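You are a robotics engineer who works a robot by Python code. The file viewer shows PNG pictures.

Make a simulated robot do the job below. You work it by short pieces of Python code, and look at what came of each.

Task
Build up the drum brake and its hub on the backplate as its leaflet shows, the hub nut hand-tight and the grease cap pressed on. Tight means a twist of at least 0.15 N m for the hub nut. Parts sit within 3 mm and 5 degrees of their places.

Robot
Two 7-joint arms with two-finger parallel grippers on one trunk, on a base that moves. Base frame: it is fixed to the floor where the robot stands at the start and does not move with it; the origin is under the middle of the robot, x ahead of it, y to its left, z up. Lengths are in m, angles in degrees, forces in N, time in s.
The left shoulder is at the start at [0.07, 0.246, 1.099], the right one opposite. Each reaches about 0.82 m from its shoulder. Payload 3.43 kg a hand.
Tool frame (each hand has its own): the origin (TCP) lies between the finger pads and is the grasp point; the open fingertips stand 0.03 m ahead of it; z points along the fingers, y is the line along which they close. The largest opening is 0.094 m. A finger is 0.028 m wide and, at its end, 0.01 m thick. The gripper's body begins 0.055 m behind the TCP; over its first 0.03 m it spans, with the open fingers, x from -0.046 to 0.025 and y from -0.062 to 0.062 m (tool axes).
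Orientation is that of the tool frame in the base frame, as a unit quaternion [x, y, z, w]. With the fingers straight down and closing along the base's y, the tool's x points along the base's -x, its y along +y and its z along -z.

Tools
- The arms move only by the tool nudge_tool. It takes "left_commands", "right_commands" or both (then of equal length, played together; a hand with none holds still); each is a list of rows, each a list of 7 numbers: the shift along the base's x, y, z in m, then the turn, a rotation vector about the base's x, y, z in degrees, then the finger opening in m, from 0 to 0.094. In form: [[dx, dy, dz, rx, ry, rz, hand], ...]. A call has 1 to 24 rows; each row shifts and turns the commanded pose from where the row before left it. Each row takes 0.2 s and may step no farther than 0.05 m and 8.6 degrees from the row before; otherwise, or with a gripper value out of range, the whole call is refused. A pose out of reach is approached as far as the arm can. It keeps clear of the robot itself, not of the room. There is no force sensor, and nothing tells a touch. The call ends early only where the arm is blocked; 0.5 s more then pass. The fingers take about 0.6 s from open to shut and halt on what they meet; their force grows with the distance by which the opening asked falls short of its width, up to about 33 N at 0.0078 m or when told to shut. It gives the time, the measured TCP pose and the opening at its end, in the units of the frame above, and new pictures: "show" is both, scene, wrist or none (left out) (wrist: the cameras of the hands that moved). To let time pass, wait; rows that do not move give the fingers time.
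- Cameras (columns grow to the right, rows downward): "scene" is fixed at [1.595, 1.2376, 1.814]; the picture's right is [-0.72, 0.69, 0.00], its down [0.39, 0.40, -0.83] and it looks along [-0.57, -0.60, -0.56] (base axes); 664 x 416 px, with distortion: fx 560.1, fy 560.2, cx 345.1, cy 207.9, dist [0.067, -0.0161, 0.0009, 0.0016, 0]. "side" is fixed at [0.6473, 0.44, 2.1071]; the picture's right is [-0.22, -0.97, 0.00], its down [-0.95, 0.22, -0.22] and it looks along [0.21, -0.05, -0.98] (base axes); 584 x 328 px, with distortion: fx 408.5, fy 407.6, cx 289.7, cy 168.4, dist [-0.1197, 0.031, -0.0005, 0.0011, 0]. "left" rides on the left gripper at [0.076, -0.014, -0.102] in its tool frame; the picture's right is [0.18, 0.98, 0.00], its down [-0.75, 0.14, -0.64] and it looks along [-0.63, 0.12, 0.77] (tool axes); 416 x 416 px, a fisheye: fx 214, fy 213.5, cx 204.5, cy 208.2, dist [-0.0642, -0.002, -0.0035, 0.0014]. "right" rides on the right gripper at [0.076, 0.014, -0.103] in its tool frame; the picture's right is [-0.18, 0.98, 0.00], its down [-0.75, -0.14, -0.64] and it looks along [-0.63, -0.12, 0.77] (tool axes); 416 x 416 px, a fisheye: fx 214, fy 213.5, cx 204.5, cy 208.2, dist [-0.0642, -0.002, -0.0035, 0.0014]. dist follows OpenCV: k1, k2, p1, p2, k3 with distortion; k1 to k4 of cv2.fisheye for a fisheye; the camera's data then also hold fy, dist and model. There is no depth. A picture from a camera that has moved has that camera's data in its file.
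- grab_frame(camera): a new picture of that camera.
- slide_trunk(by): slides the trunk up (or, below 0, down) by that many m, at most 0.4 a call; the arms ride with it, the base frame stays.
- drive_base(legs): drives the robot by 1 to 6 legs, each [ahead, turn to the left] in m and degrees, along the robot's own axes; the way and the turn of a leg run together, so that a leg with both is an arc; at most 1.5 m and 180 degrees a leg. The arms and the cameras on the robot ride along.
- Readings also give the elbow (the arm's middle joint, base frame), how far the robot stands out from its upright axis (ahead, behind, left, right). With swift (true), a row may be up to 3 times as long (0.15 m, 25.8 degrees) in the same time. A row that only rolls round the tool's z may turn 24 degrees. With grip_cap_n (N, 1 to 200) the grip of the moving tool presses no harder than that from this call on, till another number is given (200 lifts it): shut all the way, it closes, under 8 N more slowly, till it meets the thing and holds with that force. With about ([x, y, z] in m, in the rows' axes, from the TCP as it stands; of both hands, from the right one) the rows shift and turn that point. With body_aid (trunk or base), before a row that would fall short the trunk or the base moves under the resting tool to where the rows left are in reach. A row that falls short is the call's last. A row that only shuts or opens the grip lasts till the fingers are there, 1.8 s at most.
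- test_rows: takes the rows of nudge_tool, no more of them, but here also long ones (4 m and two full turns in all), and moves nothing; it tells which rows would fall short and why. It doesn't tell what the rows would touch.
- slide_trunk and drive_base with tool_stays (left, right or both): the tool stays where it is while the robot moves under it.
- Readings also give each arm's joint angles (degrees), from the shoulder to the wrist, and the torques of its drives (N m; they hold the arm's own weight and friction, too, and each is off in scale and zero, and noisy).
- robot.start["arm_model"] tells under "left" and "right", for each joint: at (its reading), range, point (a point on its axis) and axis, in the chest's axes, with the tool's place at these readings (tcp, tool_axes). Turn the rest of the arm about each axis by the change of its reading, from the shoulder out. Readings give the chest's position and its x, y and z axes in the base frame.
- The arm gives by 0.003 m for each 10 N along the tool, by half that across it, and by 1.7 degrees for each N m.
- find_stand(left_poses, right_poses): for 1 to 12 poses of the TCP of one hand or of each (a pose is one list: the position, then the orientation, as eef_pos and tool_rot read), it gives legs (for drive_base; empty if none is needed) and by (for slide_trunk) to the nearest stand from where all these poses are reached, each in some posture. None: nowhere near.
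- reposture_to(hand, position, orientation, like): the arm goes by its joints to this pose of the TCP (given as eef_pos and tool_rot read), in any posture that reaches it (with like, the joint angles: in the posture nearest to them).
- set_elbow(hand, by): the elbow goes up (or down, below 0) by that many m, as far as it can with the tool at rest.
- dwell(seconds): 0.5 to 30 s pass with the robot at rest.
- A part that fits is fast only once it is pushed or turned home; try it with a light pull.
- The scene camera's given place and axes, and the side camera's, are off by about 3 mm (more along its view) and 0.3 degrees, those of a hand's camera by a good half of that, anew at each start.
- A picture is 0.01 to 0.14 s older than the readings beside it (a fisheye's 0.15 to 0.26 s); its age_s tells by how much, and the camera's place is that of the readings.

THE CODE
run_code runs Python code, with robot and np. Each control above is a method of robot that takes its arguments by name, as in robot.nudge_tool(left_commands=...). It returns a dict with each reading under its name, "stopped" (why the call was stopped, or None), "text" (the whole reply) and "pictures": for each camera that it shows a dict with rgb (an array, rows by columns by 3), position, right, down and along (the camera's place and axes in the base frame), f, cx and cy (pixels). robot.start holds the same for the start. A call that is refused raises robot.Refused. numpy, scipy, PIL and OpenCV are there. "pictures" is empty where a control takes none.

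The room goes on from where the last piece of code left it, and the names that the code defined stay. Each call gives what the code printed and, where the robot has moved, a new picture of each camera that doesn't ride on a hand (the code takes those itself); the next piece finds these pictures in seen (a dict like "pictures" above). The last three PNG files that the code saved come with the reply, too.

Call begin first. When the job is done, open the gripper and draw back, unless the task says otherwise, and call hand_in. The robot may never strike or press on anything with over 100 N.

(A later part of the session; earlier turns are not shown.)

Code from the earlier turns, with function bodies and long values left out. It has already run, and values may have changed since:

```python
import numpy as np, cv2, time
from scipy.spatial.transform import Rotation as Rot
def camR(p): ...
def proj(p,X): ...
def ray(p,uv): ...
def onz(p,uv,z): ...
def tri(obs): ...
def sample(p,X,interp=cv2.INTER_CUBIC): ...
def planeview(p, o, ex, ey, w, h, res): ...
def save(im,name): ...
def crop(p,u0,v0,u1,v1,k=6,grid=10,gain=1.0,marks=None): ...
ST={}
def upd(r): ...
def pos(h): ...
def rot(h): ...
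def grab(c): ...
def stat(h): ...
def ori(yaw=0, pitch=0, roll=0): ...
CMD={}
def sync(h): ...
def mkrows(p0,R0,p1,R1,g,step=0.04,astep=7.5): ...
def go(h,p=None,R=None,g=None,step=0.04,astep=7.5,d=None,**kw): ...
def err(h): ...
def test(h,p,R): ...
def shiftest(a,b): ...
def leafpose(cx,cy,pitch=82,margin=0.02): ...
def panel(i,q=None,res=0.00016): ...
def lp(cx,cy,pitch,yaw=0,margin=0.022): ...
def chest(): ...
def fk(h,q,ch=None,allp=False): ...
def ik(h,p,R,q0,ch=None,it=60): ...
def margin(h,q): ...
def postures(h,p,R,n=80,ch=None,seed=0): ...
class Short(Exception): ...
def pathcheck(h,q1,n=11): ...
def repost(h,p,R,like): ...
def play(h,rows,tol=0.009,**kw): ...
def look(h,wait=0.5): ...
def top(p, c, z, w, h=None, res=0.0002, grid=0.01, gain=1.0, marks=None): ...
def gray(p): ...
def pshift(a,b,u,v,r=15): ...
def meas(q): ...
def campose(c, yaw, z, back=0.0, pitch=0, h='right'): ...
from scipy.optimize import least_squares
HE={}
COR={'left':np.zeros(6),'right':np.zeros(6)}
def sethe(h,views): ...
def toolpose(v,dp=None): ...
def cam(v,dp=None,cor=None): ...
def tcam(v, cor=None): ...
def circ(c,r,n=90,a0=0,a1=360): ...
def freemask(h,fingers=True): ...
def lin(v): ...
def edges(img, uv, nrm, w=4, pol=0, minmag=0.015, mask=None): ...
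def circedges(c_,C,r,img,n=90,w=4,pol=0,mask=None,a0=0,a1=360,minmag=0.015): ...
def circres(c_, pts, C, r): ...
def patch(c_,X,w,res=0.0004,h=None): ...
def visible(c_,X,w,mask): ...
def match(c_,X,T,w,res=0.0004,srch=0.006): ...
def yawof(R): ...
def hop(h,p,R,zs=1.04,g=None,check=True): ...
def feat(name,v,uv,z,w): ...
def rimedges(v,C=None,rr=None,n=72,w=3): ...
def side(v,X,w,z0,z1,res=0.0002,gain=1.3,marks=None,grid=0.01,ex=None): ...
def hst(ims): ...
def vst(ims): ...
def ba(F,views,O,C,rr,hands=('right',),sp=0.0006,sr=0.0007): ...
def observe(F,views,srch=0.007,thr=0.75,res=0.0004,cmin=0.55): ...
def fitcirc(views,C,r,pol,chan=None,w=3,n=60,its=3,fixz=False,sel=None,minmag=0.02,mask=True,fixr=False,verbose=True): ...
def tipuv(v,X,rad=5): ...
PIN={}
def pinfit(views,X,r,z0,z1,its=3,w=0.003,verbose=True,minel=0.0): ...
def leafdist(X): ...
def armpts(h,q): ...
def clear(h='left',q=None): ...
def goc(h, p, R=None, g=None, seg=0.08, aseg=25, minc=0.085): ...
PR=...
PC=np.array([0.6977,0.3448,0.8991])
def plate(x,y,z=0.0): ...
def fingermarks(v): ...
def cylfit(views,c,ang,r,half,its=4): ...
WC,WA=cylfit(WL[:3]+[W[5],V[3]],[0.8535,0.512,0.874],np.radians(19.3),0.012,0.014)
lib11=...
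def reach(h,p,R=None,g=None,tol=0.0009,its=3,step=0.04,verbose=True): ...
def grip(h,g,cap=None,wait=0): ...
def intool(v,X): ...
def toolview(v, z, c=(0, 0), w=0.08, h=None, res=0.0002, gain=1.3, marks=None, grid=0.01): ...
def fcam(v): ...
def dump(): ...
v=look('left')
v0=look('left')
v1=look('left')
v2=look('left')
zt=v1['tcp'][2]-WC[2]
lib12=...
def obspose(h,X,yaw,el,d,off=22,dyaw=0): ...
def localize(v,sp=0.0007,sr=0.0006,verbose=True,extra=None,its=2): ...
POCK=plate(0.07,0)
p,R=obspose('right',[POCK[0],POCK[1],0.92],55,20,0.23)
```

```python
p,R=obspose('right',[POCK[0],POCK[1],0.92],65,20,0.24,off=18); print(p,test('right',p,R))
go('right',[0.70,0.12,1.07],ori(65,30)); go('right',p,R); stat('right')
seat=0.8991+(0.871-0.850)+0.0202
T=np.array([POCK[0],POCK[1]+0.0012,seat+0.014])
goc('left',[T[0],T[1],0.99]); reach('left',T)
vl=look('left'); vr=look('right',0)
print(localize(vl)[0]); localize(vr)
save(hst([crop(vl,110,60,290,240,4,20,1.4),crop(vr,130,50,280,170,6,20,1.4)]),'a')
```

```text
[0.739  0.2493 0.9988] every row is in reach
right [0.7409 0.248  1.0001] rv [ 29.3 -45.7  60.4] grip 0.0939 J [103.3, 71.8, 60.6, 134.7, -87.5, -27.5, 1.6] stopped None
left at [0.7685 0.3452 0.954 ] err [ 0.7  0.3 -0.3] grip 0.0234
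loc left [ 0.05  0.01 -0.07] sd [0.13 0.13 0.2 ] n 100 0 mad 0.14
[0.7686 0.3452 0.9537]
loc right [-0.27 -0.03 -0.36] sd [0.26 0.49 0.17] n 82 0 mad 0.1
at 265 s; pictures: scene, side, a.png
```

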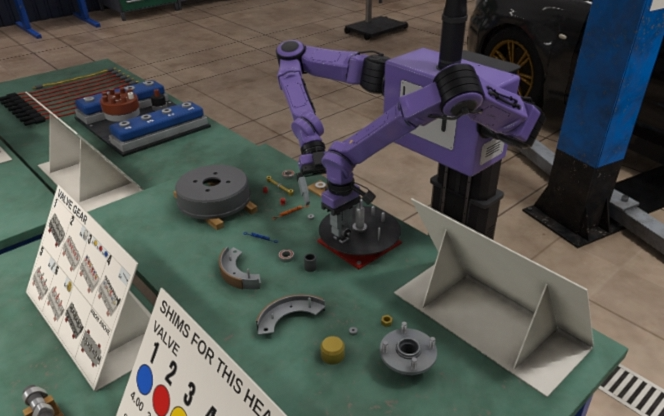

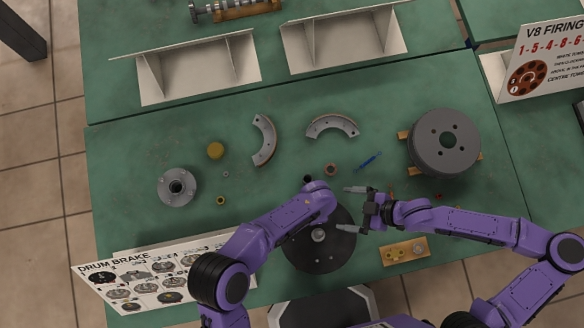

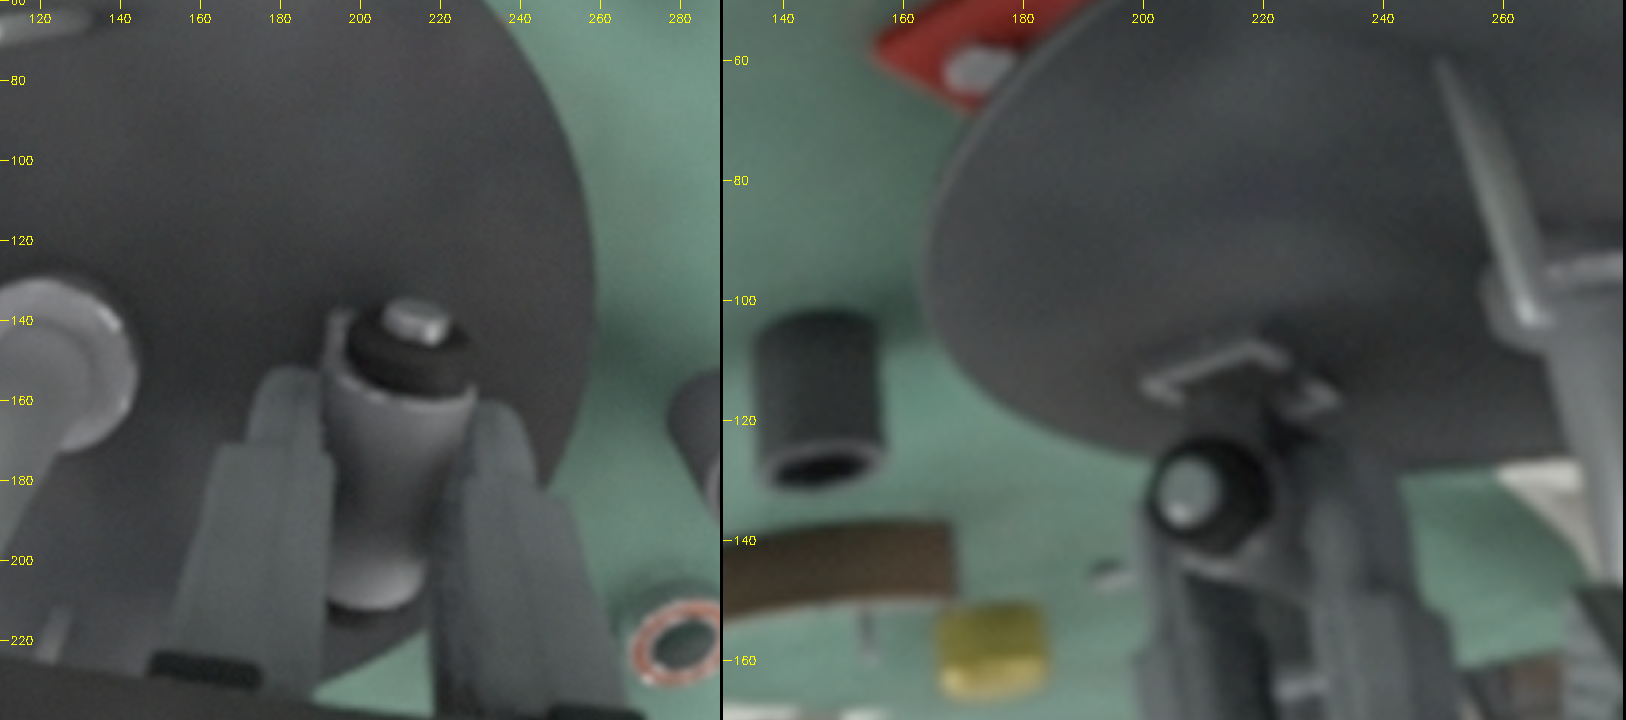

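```python
tp,tR=toolpose(vl)
def onplane(c_,uv,p0,n):
    D=ray(c_,uv); t=((np.asarray(p0)-c_['position'])@n)/(D@n); return c_['position']+D*np.asarray(t)[...,None]
X=onplane(cam(vr),(207.7,131.7),tp,tR[:,1]); print(intool(vl,X))
print(intool(vl,onplane(cam(vl),(214.3,139.5),tp+tR[:,2]*0.0202,tR[:,2])))
save(hst([side(vr,tp+tR@[-0.031,0,0.02],0.05,0.895,0.955,0.0001,ex=[1,0,0],gain=1.8),toolview(vl,0.0202,w=0.08,res=0.00013)]),'a')
```

```text
[-0.0311  0.      0.0213]
[ 0.0304 -0.0001  0.0202]
at 265 s; pictures: a.png
```

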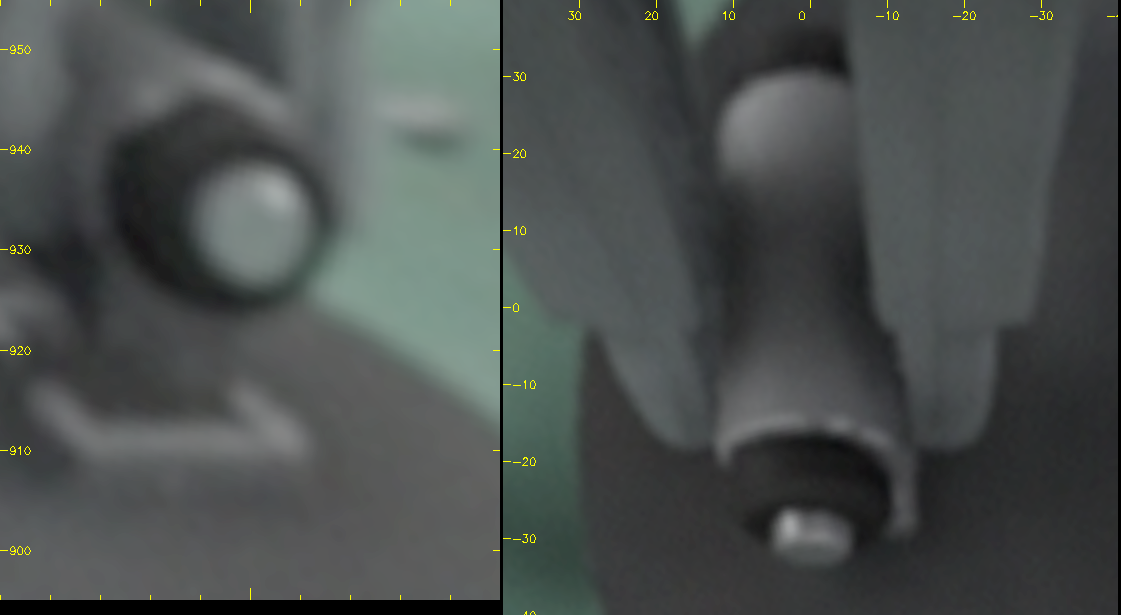

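```python
lib13=r'''
def vservo(h,T,off=(0,0,0),tol=0.0005,ztol=0.0012,its=7,verbose=True,gain=0.8,loc=None):
    # bring tool point 'off' to T
    T=np.asarray(T,float); off=np.asarray(off,float)
    for i in range(its+1):
        v=look(h); tp,tR=(loc or localize)(v,verbose=False); e=T-(tp+tR@off)
        if (np.linalg.norm(e[:2])<tol and abs(e[2])<ztol) or i==its: break
        go(h,d=e*(gain if np.linalg.norm(e)<0.003 else 1.0))
    if verbose: print('servo',i,'err mm',np.round(-e*1000,2),'tcp',tp,'rot',np.round((Rot.from_matrix(tR)*CMD[h]['R'].inv()).as_rotvec(degrees=True),2))
    return v
def descend(h,n,dz,T=None,off=(0,0,0),gain=0.6,lim=0.0035,loc=None,maxcor=0.001):
    # step down, keep xy on T, stop when the hand lags the command by lim
    off=np.asarray(off,float); v=look(h); tp,tR=(loc or localize)(v,verbose=False); lag0=tp[2]-CMD[h]['p'][2]; out=[v]
    for i in range(n):
        e=np.zeros(2) if T is None else np.clip((np.asarray(T)[:2]-(tp+tR@off)[:2])*gain,-maxcor,maxcor)
        go(h,d=[e[0],e[1],-dz],tol=0.012); v=look(h); tp,tR=(loc or localize)(v,verbose=False); out.append(v)
        lag=tp[2]-CMD[h]['p'][2]-lag0; X=tp+tR@off
        print(' z %.1f lag %.1f'%(tp[2]*1000,lag*1000),'xy',np.round((X[:2]-(np.asarray(T)[:2] if T is not None else 0))*1000,1),'tilt',np.round((Rot.from_matrix(tR)*CMD[h]['R'].inv()).as_rotvec(degrees=True),2),'g',v['grip'],'tau',np.round(v['tau'][:4],1))
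        if lag>lim: break
    return out
'''
open('lib13.py','w').write(lib13); exec(lib13)
off=[-0.0005,0,0.0213]
v=vservo('left',[POCK[0],POCK[1],0.8991+0.021+0.008],off)
vs=descend('left',7,0.002,POCK,off)
vr=look('right',0)
save(hst([crop(vs[-1],110,60,290,240,3,20,1.4),crop(vr,150,70,260,160,6,20,1.6)]),'a')
```

```text
servo 4 err mm [0.04 0.4  0.39] tcp [0.7678 0.3447 0.9498] rot [-0.19  0.01  0.11]
 z 947.4 lag -0.3 xy [ 0.1 -0.5] tilt [-0.1   0.13  0.12] g 0.0234 tau [15.3  4.   5.  -4.7]
 z 945.1 lag -0.7 xy [ 0.5 -0.4] tilt [-0.08  0.1   0.14] g 0.0234 tau [14.9  3.9  5.5 -4.7]
 z 943.5 lag -0.3 xy [-0.2  0.2] tilt [-0.16  0.03  0.03] g 0.0234 tau [15.3  4.3  5.  -4.6]
 z 941.3 lag -0.5 xy [-0.5 -0.4] tilt [-0.13 -0.01  0.01] g 0.0234 tau [13.8  3.6  5.  -4. ]
 z 941.4 lag 1.6 xy [-0.5 -0.4] tilt [-0.1   0.01 -0.  ] g 0.0234 tau [12.7  3.2  4.6 -4.2]
 z 941.3 lag 3.5 xy [-0.5 -0.4] tilt [-0.18 -0.1  -0.02] g 0.0234 tau [10.8  3.5  2.7 -3.4]
at 276 s; pictures: scene, side, a.png
```

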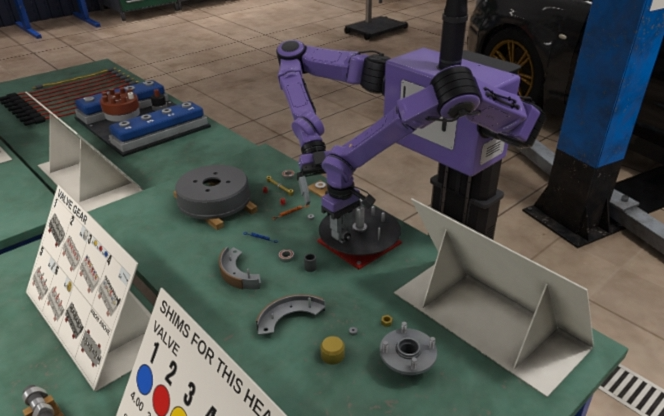

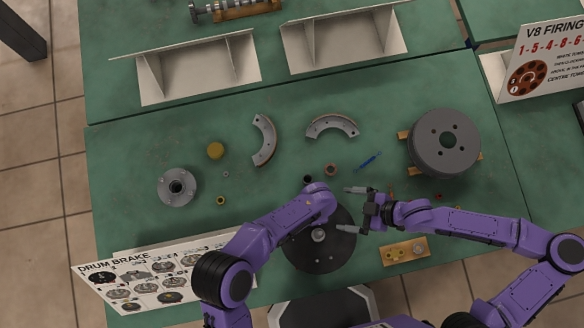

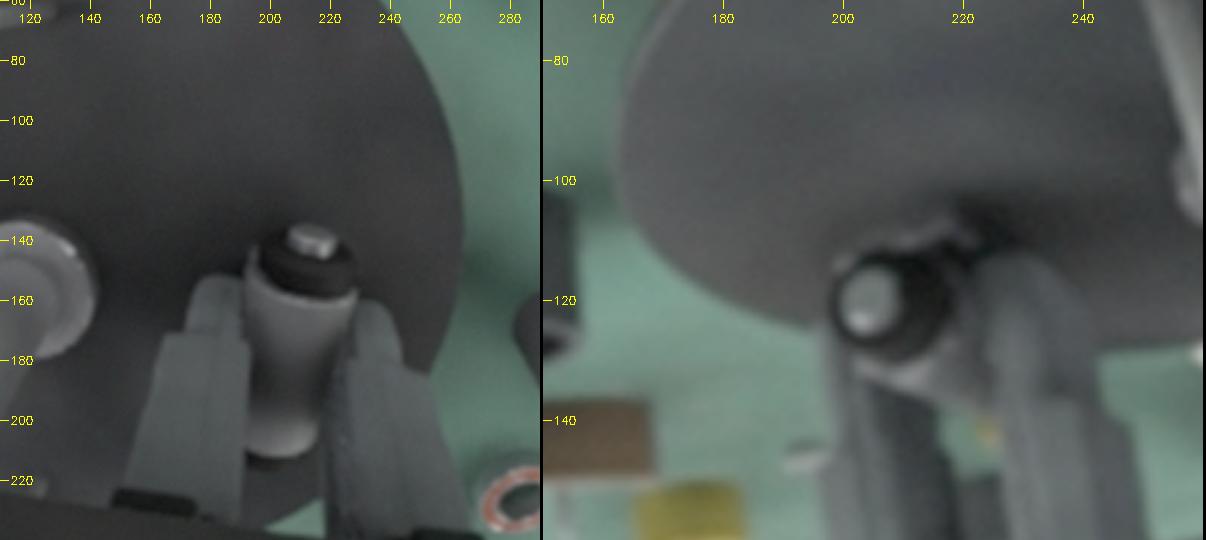

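```python
vs=descend('left',1,0.002,None,off)
vs=descend('left',4,-0.002,None,off,lim=1)
```

```text
z 941.3 lag 1.9 xy [767.4 343.3] tilt [-0.15 -0.13 -0.01] g 0.0234 tau [ 9.6  2.5  2.4 -3.1]
 z 941.4 lag -2.0 xy [767.6 343.3] tilt [-0.15  0.01 -0.02] g 0.0234 tau [11.3  3.2  3.2 -4.1]
 z 941.5 lag -3.8 xy [767.7 343.3] tilt [-0.07  0.05  0.04] g 0.0234 tau [12.9  3.5  3.7 -4.4]
 z 941.4 lag -5.9 xy [768.2 343.3] tilt [-0.03  0.06  0.04] g 0.0234 tau [14.3  4.1  5.6 -5.1]
 z 942.5 lag -6.8 xy [768.6 343.3] tilt [-0.12  0.12  0.08] g 0.0234 tau [15.   4.8  5.3 -5.3]
at 282 s; pictures: scene, side
```

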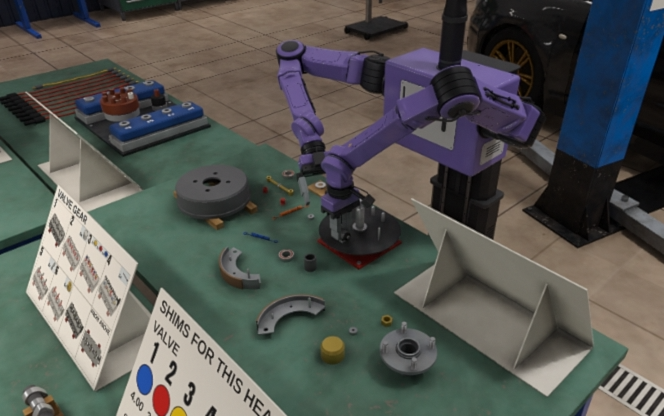

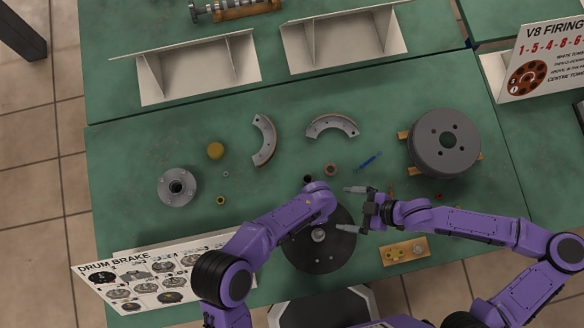

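```python
go('left',d=[-0.0008,0.0003,-0.003]); v=look('left'); print(localize(v)[0])
grip('left',0.04); go('left',d=[0,0,0.07])
p,R=campose(POCK,-90.87,1.03,0.01,0,'left'); go('right',[0.72,0.12,1.07],ori(65,30)); goc('left',p,R,0.094)
v=look('left'); localize(v)
save(top(cam(v),POCK,0.920,0.09,res=0.0002,gain=1.4,marks=[POCK[:2],plate(0.07,0.031)[:2],plate(0.07,-0.031)[:2]]),'a')
```

```text
loc left [ 0.02 -0.42 -0.2 ] sd [0.13 0.14 0.2 ] n 80 0 mad 0.13
[0.7677 0.3438 0.9414]
loc left [-0.05  0.28 -0.07] sd [0.15 0.19 0.23] n 115 0 mad 0.07
at 288 s; pictures: scene, side, a.png
```

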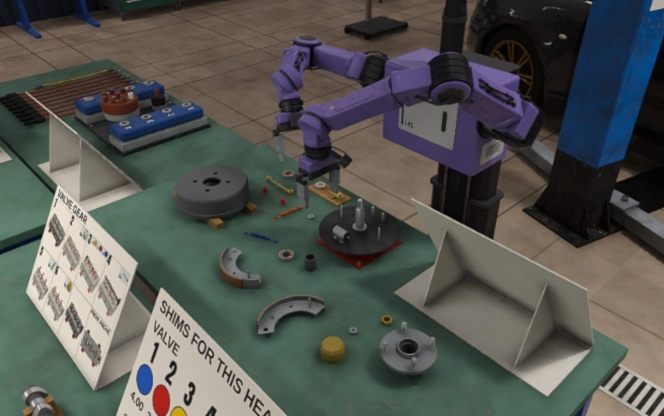

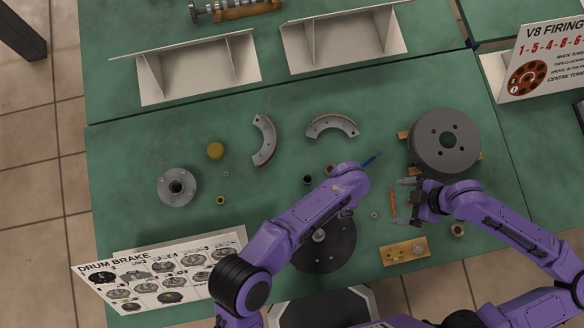

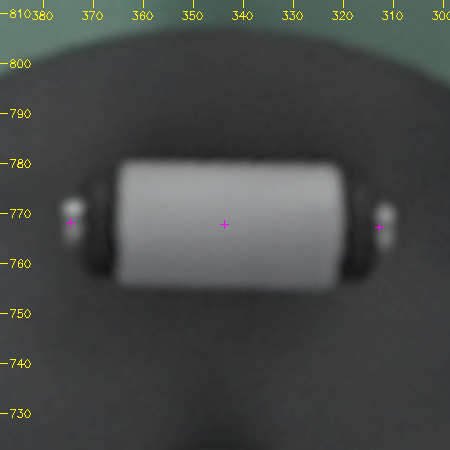

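```python
goc('left',[0.72,0.38,1.09],ori(-60)); go('right',[0.72,0.08,1.10],ori(60))
def basemove(legs=None,by=None):
    o={h:pos(h)-CMD[h]['p'] for h in CMD}
    r=upd(robot.drive_base(legs=legs) if legs is not None else robot.slide_trunk(by=by))
    for h in CMD: sync(h)
    print(r['stopped'],ST['robot x, y, heading'],ST['chest position'],ST['stands out'],[l for l in r['text'].split('\n') if 'joints allow' not in l and not any(l.startswith(k) for k in ('clock','left_','right_','trunk travel','robot x','stands out','chest'))])
basemove([[0.06,0]])
for i in range(3):
    go('left',d=[-0.015,0.003,-0.012]); v=look('left'); localize(v,sp=0.002,sr=0.001)
```

```text
None [0.3833, 0.3546, -0.2] [0.3811, 0.3532, 1.2] [0.464, 0.272, 0.332, 0.585] []
loc left [0.42 0.25 0.52] sd [0.25 0.24 0.26] n 154 0 mad 0.1
loc left [-0.16  0.2  -0.14] sd [0.24 0.23 0.25] n 155 0 mad 0.1
loc left [ 0.68  0.34 -0.09] sd [0.23 0.21 0.22] n 159 0 mad 0.09
at 298 s; pictures: scene, side
```

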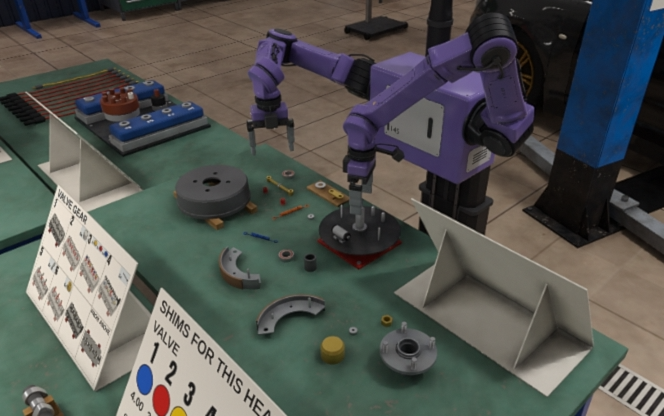

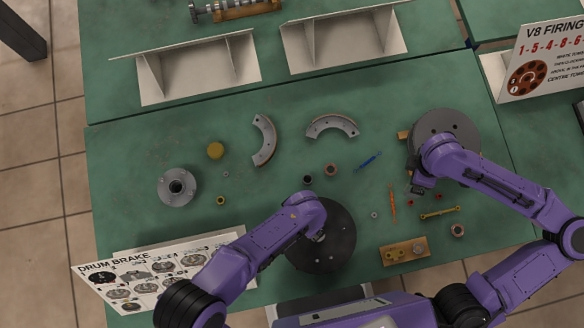

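```python
goc('left',[0.90,0.42,1.05],ori(-60))
SA=[]
for c,yaw,z,back,pit in [((1.03,0.44),0,0.97,0.10,0),((1.03,0.44),-60,0.95,0.07,0),((1.02,0.44),-100,0.95,0.05,0),((1.03,0.44),-150,0.95,0.0,0),((1.03,0.44),-180,0.95,0.04,0)]:
    p,R=campose(c,yaw,z,back,pit,'left')
    t=test('left',p,R)
    if 'every' not in t: print(c,yaw,t); continue
    goc('left',p,R); SA.append(look('left')); print(yaw,p,err('left')[0],SA[-1]['J'],ST['left_elbow'],clear())
save(vst([hst([top(cam(v),(1.045,0.44),0.867,0.11,0.19,res=0.00033,gain=1.2) for v in SA])]),'a')
```

```text
0 [1.006 0.454 0.97 ] [-2.4 -0.3 -1.5] [116.1, -4.6, 20.5, 58.6, 0.4, -70.5, 42.6] [0.7201, 0.5637, 1.3008] (0.18, 0.211)
-60 [1.0451 0.4418 0.95  ] [-3.32  1.3   0.9 ] [100.9, -5.2, 31.0, 35.2, -7.2, -83.4, -12.6] [0.7399, 0.5576, 1.2321] (0.12, 0.267)
-100 [1.0293 0.412  0.95  ] [-2.77  0.94  1.  ] [102.0, -5.5, 36.1, 39.6, -13.1, -82.1, -47.8] [0.7351, 0.5526, 1.2359] (0.126, 0.306)
-150 [0.9712 0.3899 0.95  ] [-1.38  0.42  0.8 ] [109.4, 2.0, 44.5, 64.1, -27.8, -74.2, -85.5] [0.7328, 0.5899, 1.2738] (0.152, 0.319)
-180 [0.994 0.426 0.95 ] [-3.7  0.3  1.5] [104.9, 7.6, 50.7, 60.6, -33.9, -79.7, -116.5] [0.7362, 0.6134, 1.2566] (0.138, 0.349)
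at 318 s; pictures: scene, side, a.png
```

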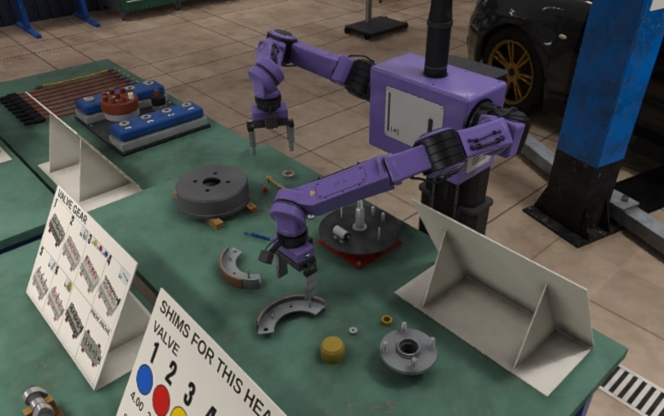

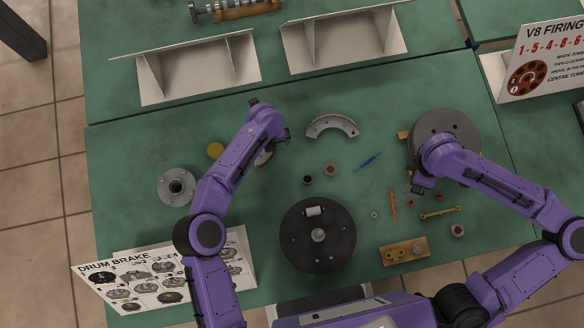

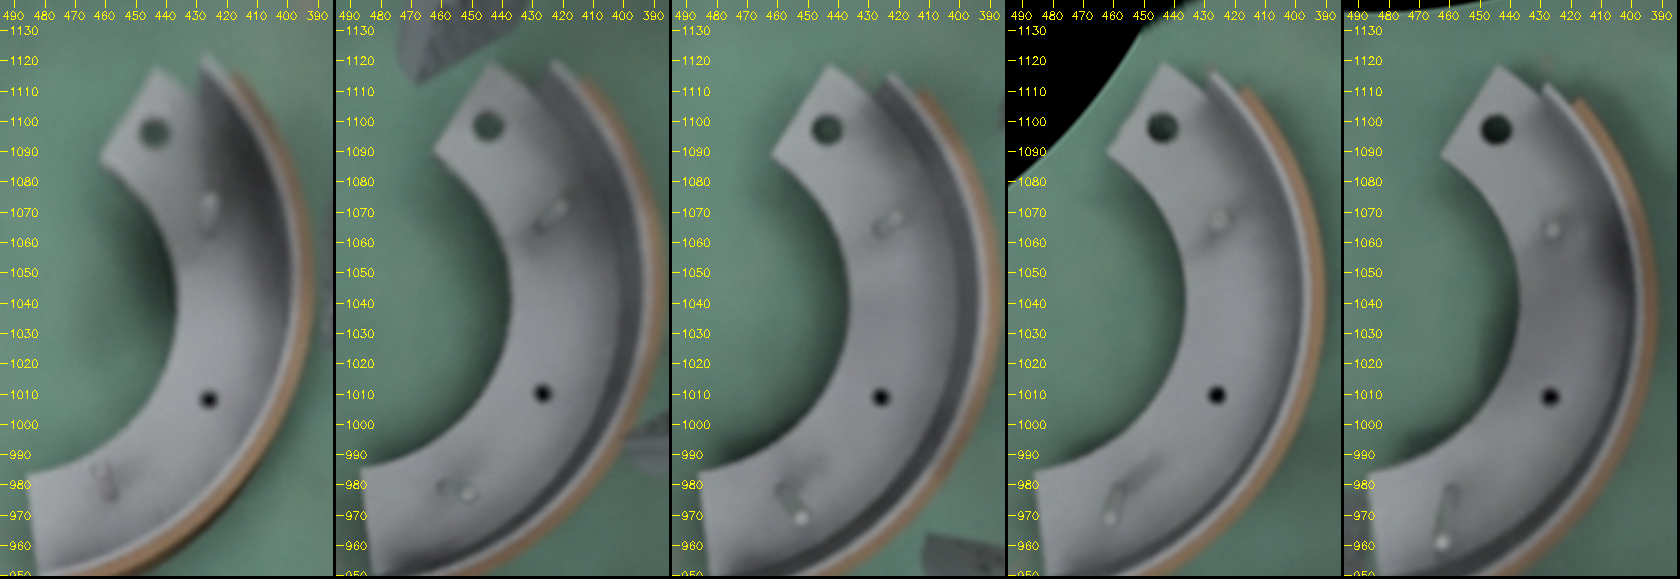

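```python
lib14=r'''
def multicirc(views,circs,its=3,sp=0.0006,sr=0.0005,verbose=True,free_pose=True):
    # circs: list of dict(C,r,pol,chan,a0,a1,sel,w,fixz)
    for it in range(its):
        E=[]
        for i,v in enumerate(views):
            c_=cam(v); L=lin(v)
            for k,c in enumerate(circs):
                img=c['chan'](L) if c.get('chan') else L.mean(2)
                e=circedges(c_,c['C'],c['r'],img,c.get('n',24),c.get('w',2.5) if it else c.get('w',2.5)+0.5,c['pol'],freemask(v['hand'],c.get('mask',True)),c.get('a0',0),c.get('a1',360),c.get('minmag',0.015))
                if c.get('sel') and len(e):
                    X=onz(c_,e,c['C'][2]); no=X[:,:2]-c['C'][:2]; no/=np.linalg.norm(no,axis=1)[:,None]
                    d=c_['position']-X; d/=np.linalg.norm(d,axis=1)[:,None]; kk=(d[:,:2]*no).sum(1)
                    e=e[kk<0.05] if c['sel']=='far' else e[kk>-0.05]
                if len(e)>3: E.append((i,k,e))
        nc=len(circs); x0=np.r_[np.concatenate([np.r_[c['C'],c['r']] for c in circs]),np.concatenate([v.get('dp',np.zeros(6)) for v in views])]
        def fun(x):
            Q=x[:4*nc].reshape(-1,4);D=x[4*nc:].reshape(-1,6); cs=[cam(v,D[i]) for i,v in enumerate(views)]
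            r=[circres(cs[i],e,Q[k,:3],Q[k,3])/0.3 for i,k,e in E]
            r.append((D/np.array([sp]*3+[sr]*3)).ravel() if free_pose else (x[4*nc:]-x0[4*nc:])/1e-6)
            r.append(np.array([(Q[k,2]-c.get('z0',x0[4*k+2]))/c.get('sz',0.02) for k,c in enumerate(circs)]))
            return np.concatenate(r)
        s=least_squares(fun,x0,loss='soft_l1',x_scale=1e-3,max_nfev=10)
        for k,c in enumerate(circs): c['C']=s.x[4*k:4*k+3].copy(); c['r']=s.x[4*k+3]
        if free_pose:
            for i,v in enumerate(views): v['dp']=s.x[4*nc+6*i:4*nc+6*i+6].copy()
    if verbose:
        for k,c in enumerate(circs): print(c.get('name',k),np.round(c['C']*1000,2),'r',round(c['r']*1000,2),[len(e) for i,kk,e in E if kk==k])
        print('mad',np.median(np.abs(s.fun))*0.3)
    return circs
redch=lambda L:L[...,0]
'''
open('lib14.py','w').write(lib14); exec(lib14)
cs=multicirc(SA,[dict(name='anchor',C=np.array([1.0972,0.444,0.867]),r=0.0055,pol=1,chan=redch),dict(name='hd',C=np.array([1.009,0.4263,0.867]),r=0.003,pol=1,chan=redch,w=2),
  dict(name='inner',C=np.array([1.041,0.4935,0.867]),r=0.057,pol=1,chan=redch,a0=-168,a1=-35,n=50,sel='far'),
  dict(name='outer',C=np.array([1.041,0.4935,0.880]),r=0.099,pol=-1,chan=lambda L:L[...,0]-L[...,1],a0=-150,a1=-50,n=50,sel='far',w=3)])
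SHA=cs
Xs,e=tri([(cam(v),proj(cam(v),[x,y,0.867])) for v,(x,y) in zip(SA[1:],[(0.977,0.452),(0.969,0.452),(0.969,0.4605),(0.961,0.4622)])]); print('tall post tip',Xs,e)
Xs2,e=tri([(cam(v),proj(cam(v),[x,y,0.867])) for v,(x,y) in zip(SA,[(1.073,0.4255),(1.071,0.421),(1.068,0.421),(1.067,0.425),(1.064,0.426)])]); print('short post tip',Xs2,e)
```

```text
anchor [1097.59  444.04  866.27] r 4.99 [24, 24, 24, 24, 24]
hd [1009.06  426.06  866.22] r 2.59 [24, 24, 24, 24, 24]
inner [1040.85  493.24  865.65] r 56.95 [23, 50, 50, 50, 50]
outer [1040.99  493.1   880.4 ] r 99.02 [28, 45, 50, 50, 50]
mad 0.08690347016471058
tall post tip [0.9781 0.4587 0.8962] [array([-1.5,  0.6]), array([ 0.5, -0.5]), array([-1.1, -0.3]), array([ 0.3, -0.5])]
short post tip [1.0646 0.4265 0.88  ] [array([0.1, 0.6]), array([-0.6, -0.3]), array([-0.4, -0.5]), array([-0. , -0.3]), array([ 0.8, -0.2])]
at 318 s; pictures: none, as the robot has not moved
```

```python
goc('left',[0.96,0.43,1.02]); basemove([[0,-12]])
SC=np.array([1.0409,0.4932]); SY=-205.37
def pol(c,r,a): return np.array([c[0]+r*np.cos(np.radians(a)),c[1]+r*np.sin(np.radians(a))])
G=pol(SC,0.0773,SY+102); R=ori(SY+12); print(G,test('left',[*G,0.884],R))
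goc('left',[*G,0.99],R,0.066); print(clear(),ST['left_elbow'])
goc('left',[*G,0.925]); reach('left',[*G,0.925]); print(clear(),ST['left_elbow']); stat('left')
v=look('left')
save(top(cam(v),(1.04,0.43),0.8665,0.12,0.17,res=0.00025,gain=1.2,marks=[G,SHA[0]['C'][:2],SHA[1]['C'][:2]]),'a')
```

```text
None [0.38, 0.3526, -12.4] [0.3797, 0.3518, 1.1993] [0.679, 0.272, 0.369, 0.585] []
[1.023 0.418] every row is in reach
(0.159, 0.381) [0.7743, 0.6189, 1.2815]
left at [1.0234 0.4186 0.9248] err [ 0.4  0.6 -0.2] grip 0.0658
(0.133, 0.39) [0.7837, 0.6168, 1.2498]
left [1.0234 0.4186 0.9248] rv [  0.2  -0.  166.7] grip 0.0658 J [104.6, 23.7, 48.0, 67.8, -40.1, -75.1, -127.9] stopped None
at 326 s; pictures: scene, side, a.png
```

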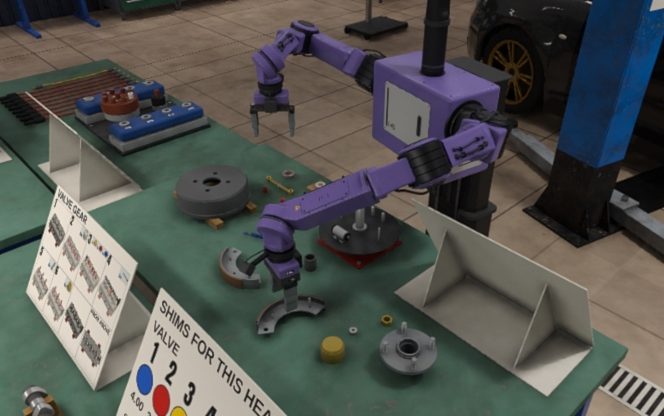

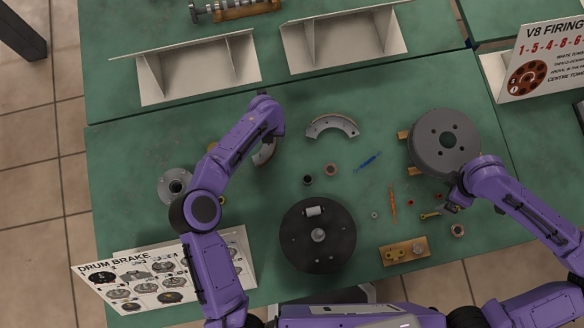

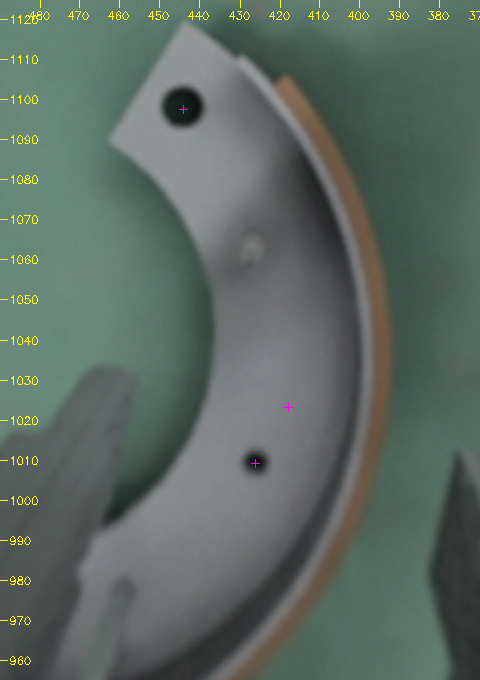

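```python
goc('left',[*G,0.886]); reach('left',[*G,0.8855]); print(clear(),ST['left_elbow'])
v0=look('left'); print(grip('left',0.0,cap=200)); v1=look('left'); print(pos('left'))
go('left',d=[0,0,0.03]); v2=look('left'); print(v2['grip'],err('left'))
def holes_inhand(v,zt,guess):
    out=[]
    fc=fcam(v); img=lin(v)[...,0]
    for g,r in guess:
        C=np.array([g[0],g[1],-zt])
        for it in range(3):
            e=circedges(fc,C,r,img,32,3 if it==0 else 2,1,None)
            s=least_squares(lambda x:circres(fc,e,[x[0],x[1],-zt],x[2]),[C[0],C[1],r],loss='cauchy',f_scale=0.3,x_scale=1e-3); C[:2]=s.x[:2]; r=s.x[2]
        out.append(np.r_[C[:2],r,len(e),np.median(np.abs(s.fun))])
    return np.array(out)
gs=[(intool(v0,c['C'])*[-1,1,-1],c['r']) for c in SHA[:2]]; zt=-gs[0][0][2]; print(gs)
for v in (v0,v1,v2):
    H=holes_inhand(v,zt,gs); print(np.round(H[:,:3]*1000,2).ravel(),H[:,3:].ravel(),np.linalg.norm(H[0,:2]-H[1,:2]))
save(hst([toolview(v,zt,(0.025,-0.005),w=0.09,h=0.16,res=0.0003) for v in (v0,v1,v2)]),'a')
```

```text
left at [1.0227 0.4179 0.8855] err [-0.3 -0.1  0. ] grip 0.0658
(0.116, 0.401) [0.7922, 0.6077, 1.2291]
0.0432
[1.0235 0.4171 0.886 ]
0.0432 (array([-0.53, -1.4 , -0.14]), array([-0.1 ,  0.13,  0.04]))
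[(array([-0.0668, -0.0428, -0.0191]), np.float64(0.004994464063437076)), (array([ 0.0153, -0.005 , -0.0193]), np.float64(0.0025920209317992354))]
[-66.22 -42.87   5.26  15.95  -4.94   2.85] [32.      0.0632 32.      0.058 ] 0.09050187417344001
[-65.5  -42.99   5.21  15.66  -4.22   2.82] [32.      0.0446 32.      0.0887] 0.08993904013187544
[-65.43 -43.12   5.51  15.64  -4.22   3.07] [32.      0.0651 32.      0.0599] 0.0899173465493442
at 331 s; pictures: scene, side, a.png
```

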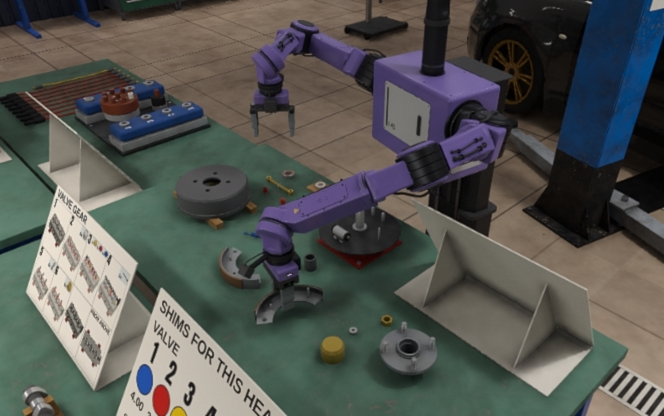

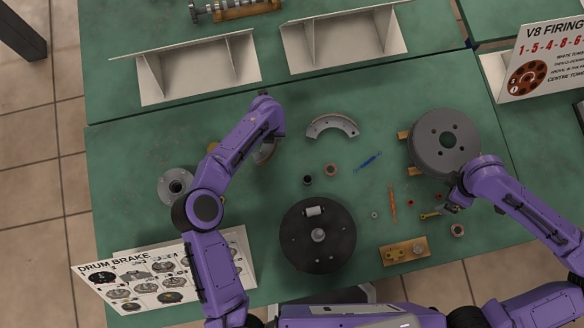

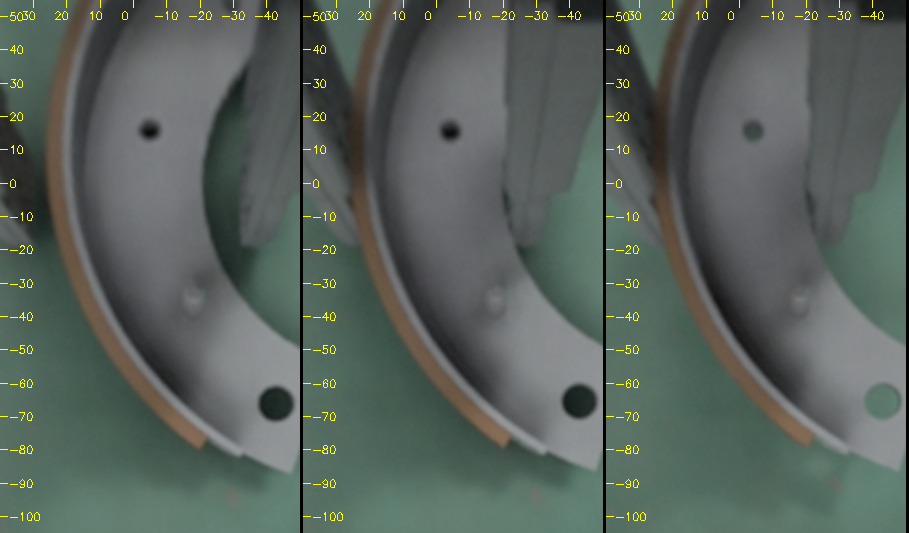

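```python
HS=holes_inhand(v2,zt,gs); ZT=zt
goc('left',[0.98,0.41,1.0]); goc('left',[0.90,0.33,1.08]); basemove([[0,12.4]]); stat('left'); stat('right')
goc('left',[0.86,0.40,1.08],ori(-95)); goc('left',[0.80,0.40,1.08],ori(10.5)); stat('left'); print(clear(),ST['left_elbow'])
def twohole(H,A,B):
    # H rows: hand-frame xy of two holes; A,B targets. returns yaw, mid offset(tool), target mid
    a=np.arctan2(*(H[0,:2]-H[1,:2])[::-1]); b=np.arctan2(*(np.asarray(A[:2])-np.asarray(B[:2]))[::-1])
    return (np.degrees(b-a)+180)%360-180
AN=(plate(-0.072,0.02)[:2]+PIN['anL'][:2])/2; HD=(plate(0,0.0742)[:2]+PIN['hdL'][:2])/2
yw=twohole(HS,AN,HD); print(yw,AN,HD)
off=np.array([-HS[1,0],HS[1,1],ZT]); R=ori(yw)
p=np.r_[HD,0.975]-R.apply(off); print(p,test('left',p,R))
goc('left',[p[0],p[1],1.06],R); goc('left',p); stat('left'); print(clear(),ST['left_elbow'])
v=look('left'); localize(v); H=holes_inhand(v,ZT,gs); print(np.round(H[:,:3]*1000,2).ravel())
save(crop(v,40,0,380,260,3,20,1.3),'a')
```

```text
None [0.3822, 0.3506, -0.7] [0.3805, 0.3526, 1.1989] [0.615, 0.272, 0.411, 0.584] []
left [0.8912 0.4409 1.0763] rv [  0.2   0.2 178.6] grip 0.0432 J [129.3, 22.0, 51.9, 93.6, -28.7, -83.9, -104.1] stopped None
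right [0.7808 0.0789 1.0991] rv [-0.2  0.  59.5] grip 0.0939 J [125.0, 72.1, 68.9, 124.6, -35.8, -116.0, 30.0] stopped None
left [0.7987 0.3997 1.0819] rv [ 0.1 -0.1 10.4] grip 0.0432 J [161.9, -7.2, 29.5, 110.3, 11.8, -59.0, 59.3] stopped None
(0.164, 0.182) [0.5653, 0.5495, 1.4627]
10.532047403999997 [0.6261 0.3657] [0.699 0.419]
[0.6829 0.4203 0.9941] every row is in reach
left [0.6802 0.4182 0.9932] rv [ 0.1 -0.2 10.4] grip 0.0432 J [158.7, -0.1, 39.3, 135.9, -18.6, -35.0, 81.4] stopped None
(0.135, 0.184) [0.5785, 0.5786, 1.4604]
loc left [0.91 0.26 0.6 ] sd [0.18 0.17 0.25] n 105 0 mad 0.12
[-65.4  -42.99   5.2   15.65  -4.25   3.18]
at 352 s; pictures: scene, side, a.png
```

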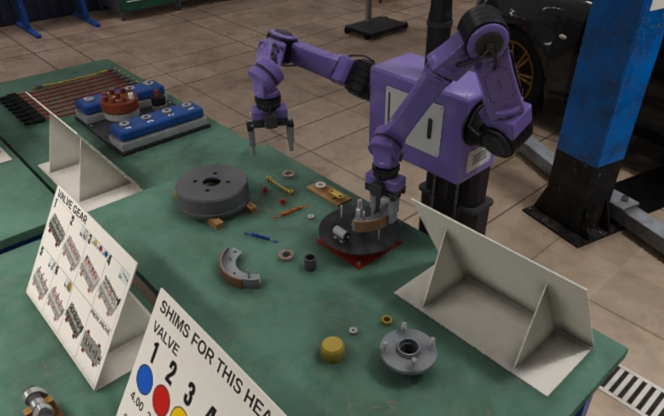

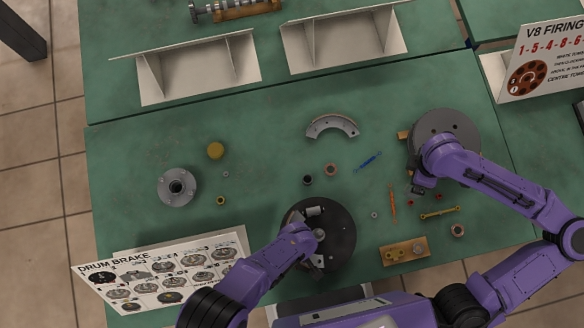

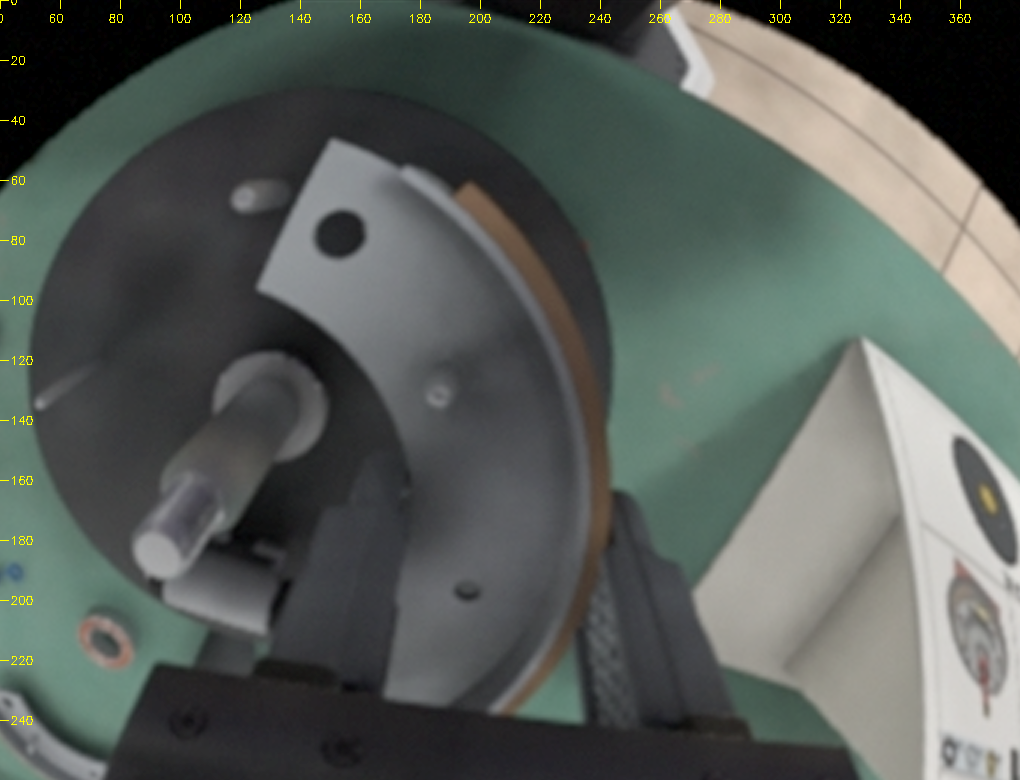

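```python
v=vservo('left',np.r_[HD,0.949],off,tol=0.0004)
tp,tR=toolpose(v); offA=np.array([-HS[0,0],HS[0,1],ZT]); print('anchor err',((tp+tR@offA)[:2]-AN)*1000)
vs=descend('left',6,0.002,HD,off,lim=0.002)
v=vs[-1]; tp,tR=toolpose(v); print('anchor err',((tp+tR@offA)[:2]-AN)*1000)
save(hst([crop(q,140,50,230,220,4,20,1.5) for q in (vs[0],vs[3],vs[-1])]),'a')
```

```text
servo 7 err mm [-0.43 -0.11  0.37] tcp [0.6824 0.4201 0.9684] rot [ 0.28 -0.18 -0.15]
anchor err [-0.2754  0.2887]
 z 966.7 lag 0.4 xy [0.4 0.4] tilt [ 0.2  -0.16 -0.11] g 0.0432 tau [ 8.3  5.   1.5 -4. ]
 z 965.2 lag 0.8 xy [0.8 0.2] tilt [ 0.29 -0.15 -0.28] g 0.0432 tau [ 8.6  5.4  1.6 -3.8]
 z 962.1 lag -0.2 xy [0.2 0.8] tilt [ 0.33 -0.11 -0.12] g 0.0432 tau [ 8.8  5.3  1.6 -3.6]
 z 960.4 lag 0.0 xy [-1.   0.5] tilt [ 0.33 -0.19 -0.1 ] g 0.0432 tau [ 8.4  6.1  1.4 -3.3]
 z 958.4 lag 0.0 xy [-1.2 -0.2] tilt [ 0.26 -0.16 -0.16] g 0.0432 tau [ 8.7  5.2  1.7 -3.5]
 z 956.9 lag 0.5 xy [ 0.5 -0.4] tilt [ 0.39 -0.13 -0.17] g 0.0432 tau [ 8.8  5.4  1.2 -3.7]
anchor err [0.6061 0.0306]
at 366 s; pictures: scene, side, a.png
```

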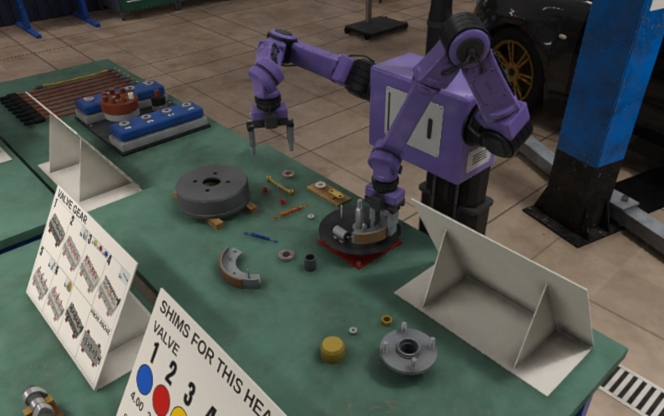

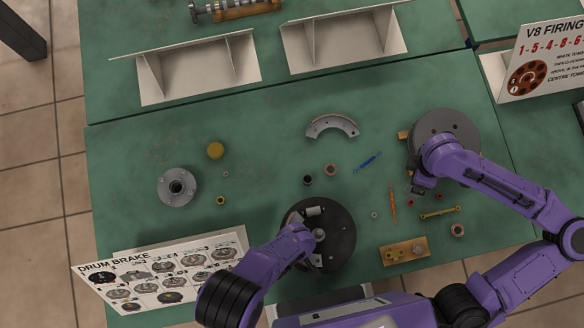

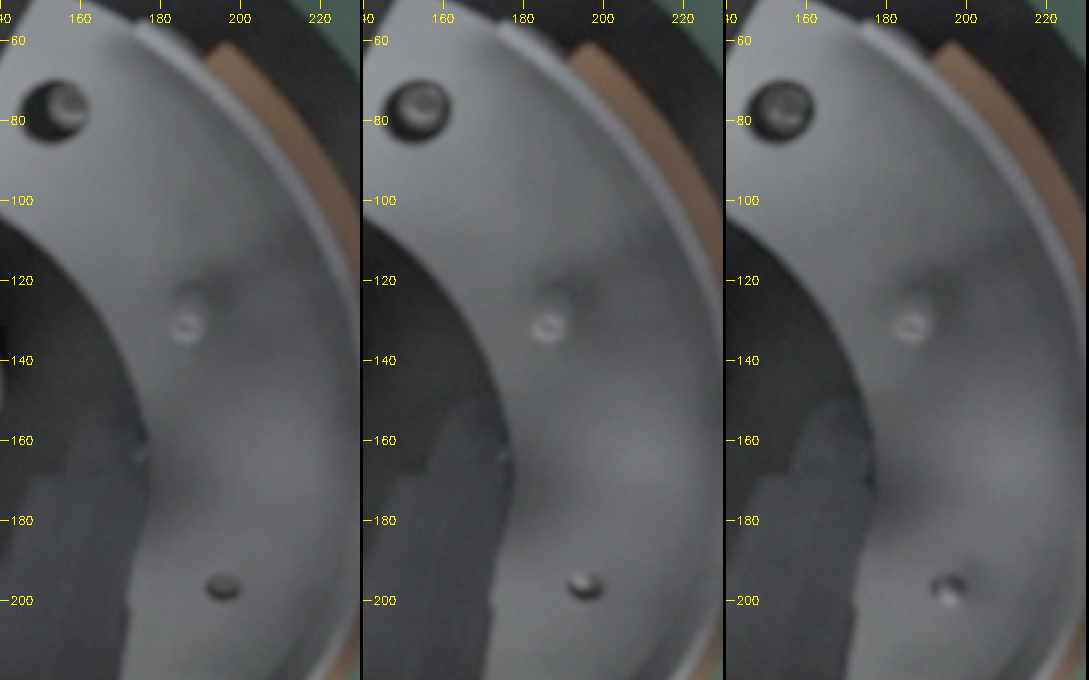

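```python
vs=descend('left',14,0.002,HD,off,lim=0.0025,gain=0.4)
v=vs[-1]; tp,tR=toolpose(v); print('anchor err',((tp+tR@offA)[:2]-AN)*1000)
save(crop(v,60,20,330,260,3,20,1.4),'a')
```

```text
z 953.9 lag -0.9 xy [ 0.7 -0.4] tilt [ 0.33 -0.11 -0.15] g 0.0432 tau [ 8.8  5.3  1.6 -3.7]
 z 952.3 lag -0.5 xy [ 0.5 -0.1] tilt [ 0.29 -0.17 -0.14] g 0.0432 tau [ 8.7  5.3  1.3 -3.5]
 z 949.2 lag -1.6 xy [ 0.4 -0.4] tilt [ 0.33 -0.17 -0.16] g 0.0432 tau [ 9.1  5.6  1.4 -3.7]
 z 948.2 lag -0.6 xy [-0.3  0.3] tilt [ 0.28 -0.11 -0.22] g 0.0432 tau [ 8.9  5.6  1.1 -3.4]
 z 946.1 lag -0.7 xy [0.  0.4] tilt [ 0.21 -0.17 -0.15] g 0.0432 tau [ 8.7  6.1  1.5 -3.6]
 z 944.0 lag -0.8 xy [0.3 0.1] tilt [ 0.35 -0.16 -0.15] g 0.0432 tau [ 8.5  5.4  1.6 -3.3]
 z 942.0 lag -0.8 xy [-0.5  0.4] tilt [ 0.18 -0.08  0.13] g 0.0432 tau [ 8.8  5.3  1.  -3. ]
 z 938.9 lag -1.9 xy [-0.7  0. ] tilt [ 0.33 -0.25 -0.24] g 0.0432 tau [ 9.2  5.8  1.2 -3.5]
 z 937.0 lag -1.8 xy [-0.7  0.5] tilt [ 0.16 -0.09  0.04] g 0.0432 tau [ 8.5  5.1  1.1 -2.8]
 z 936.5 lag -0.4 xy [-0.6  0.4] tilt [ 0.25 -0.19 -0.1 ] g 0.0432 tau [ 8.2  6.2  0.8 -3.2]
 z 936.4 lag 1.6 xy [-0.3 -0.1] tilt [ 0.1  -0.22 -0.19] g 0.0432 tau [ 6.9  5.3  1.  -3.2]
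 z 936.4 lag 3.6 xy [-0.2 -0.3] tilt [ 0.07 -0.2  -0.24] g 0.0432 tau [ 6.4  4.4  0.3 -2.6]
anchor err [-0.1171  0.248 ]
at 380 s; pictures: scene, side, a.png
```

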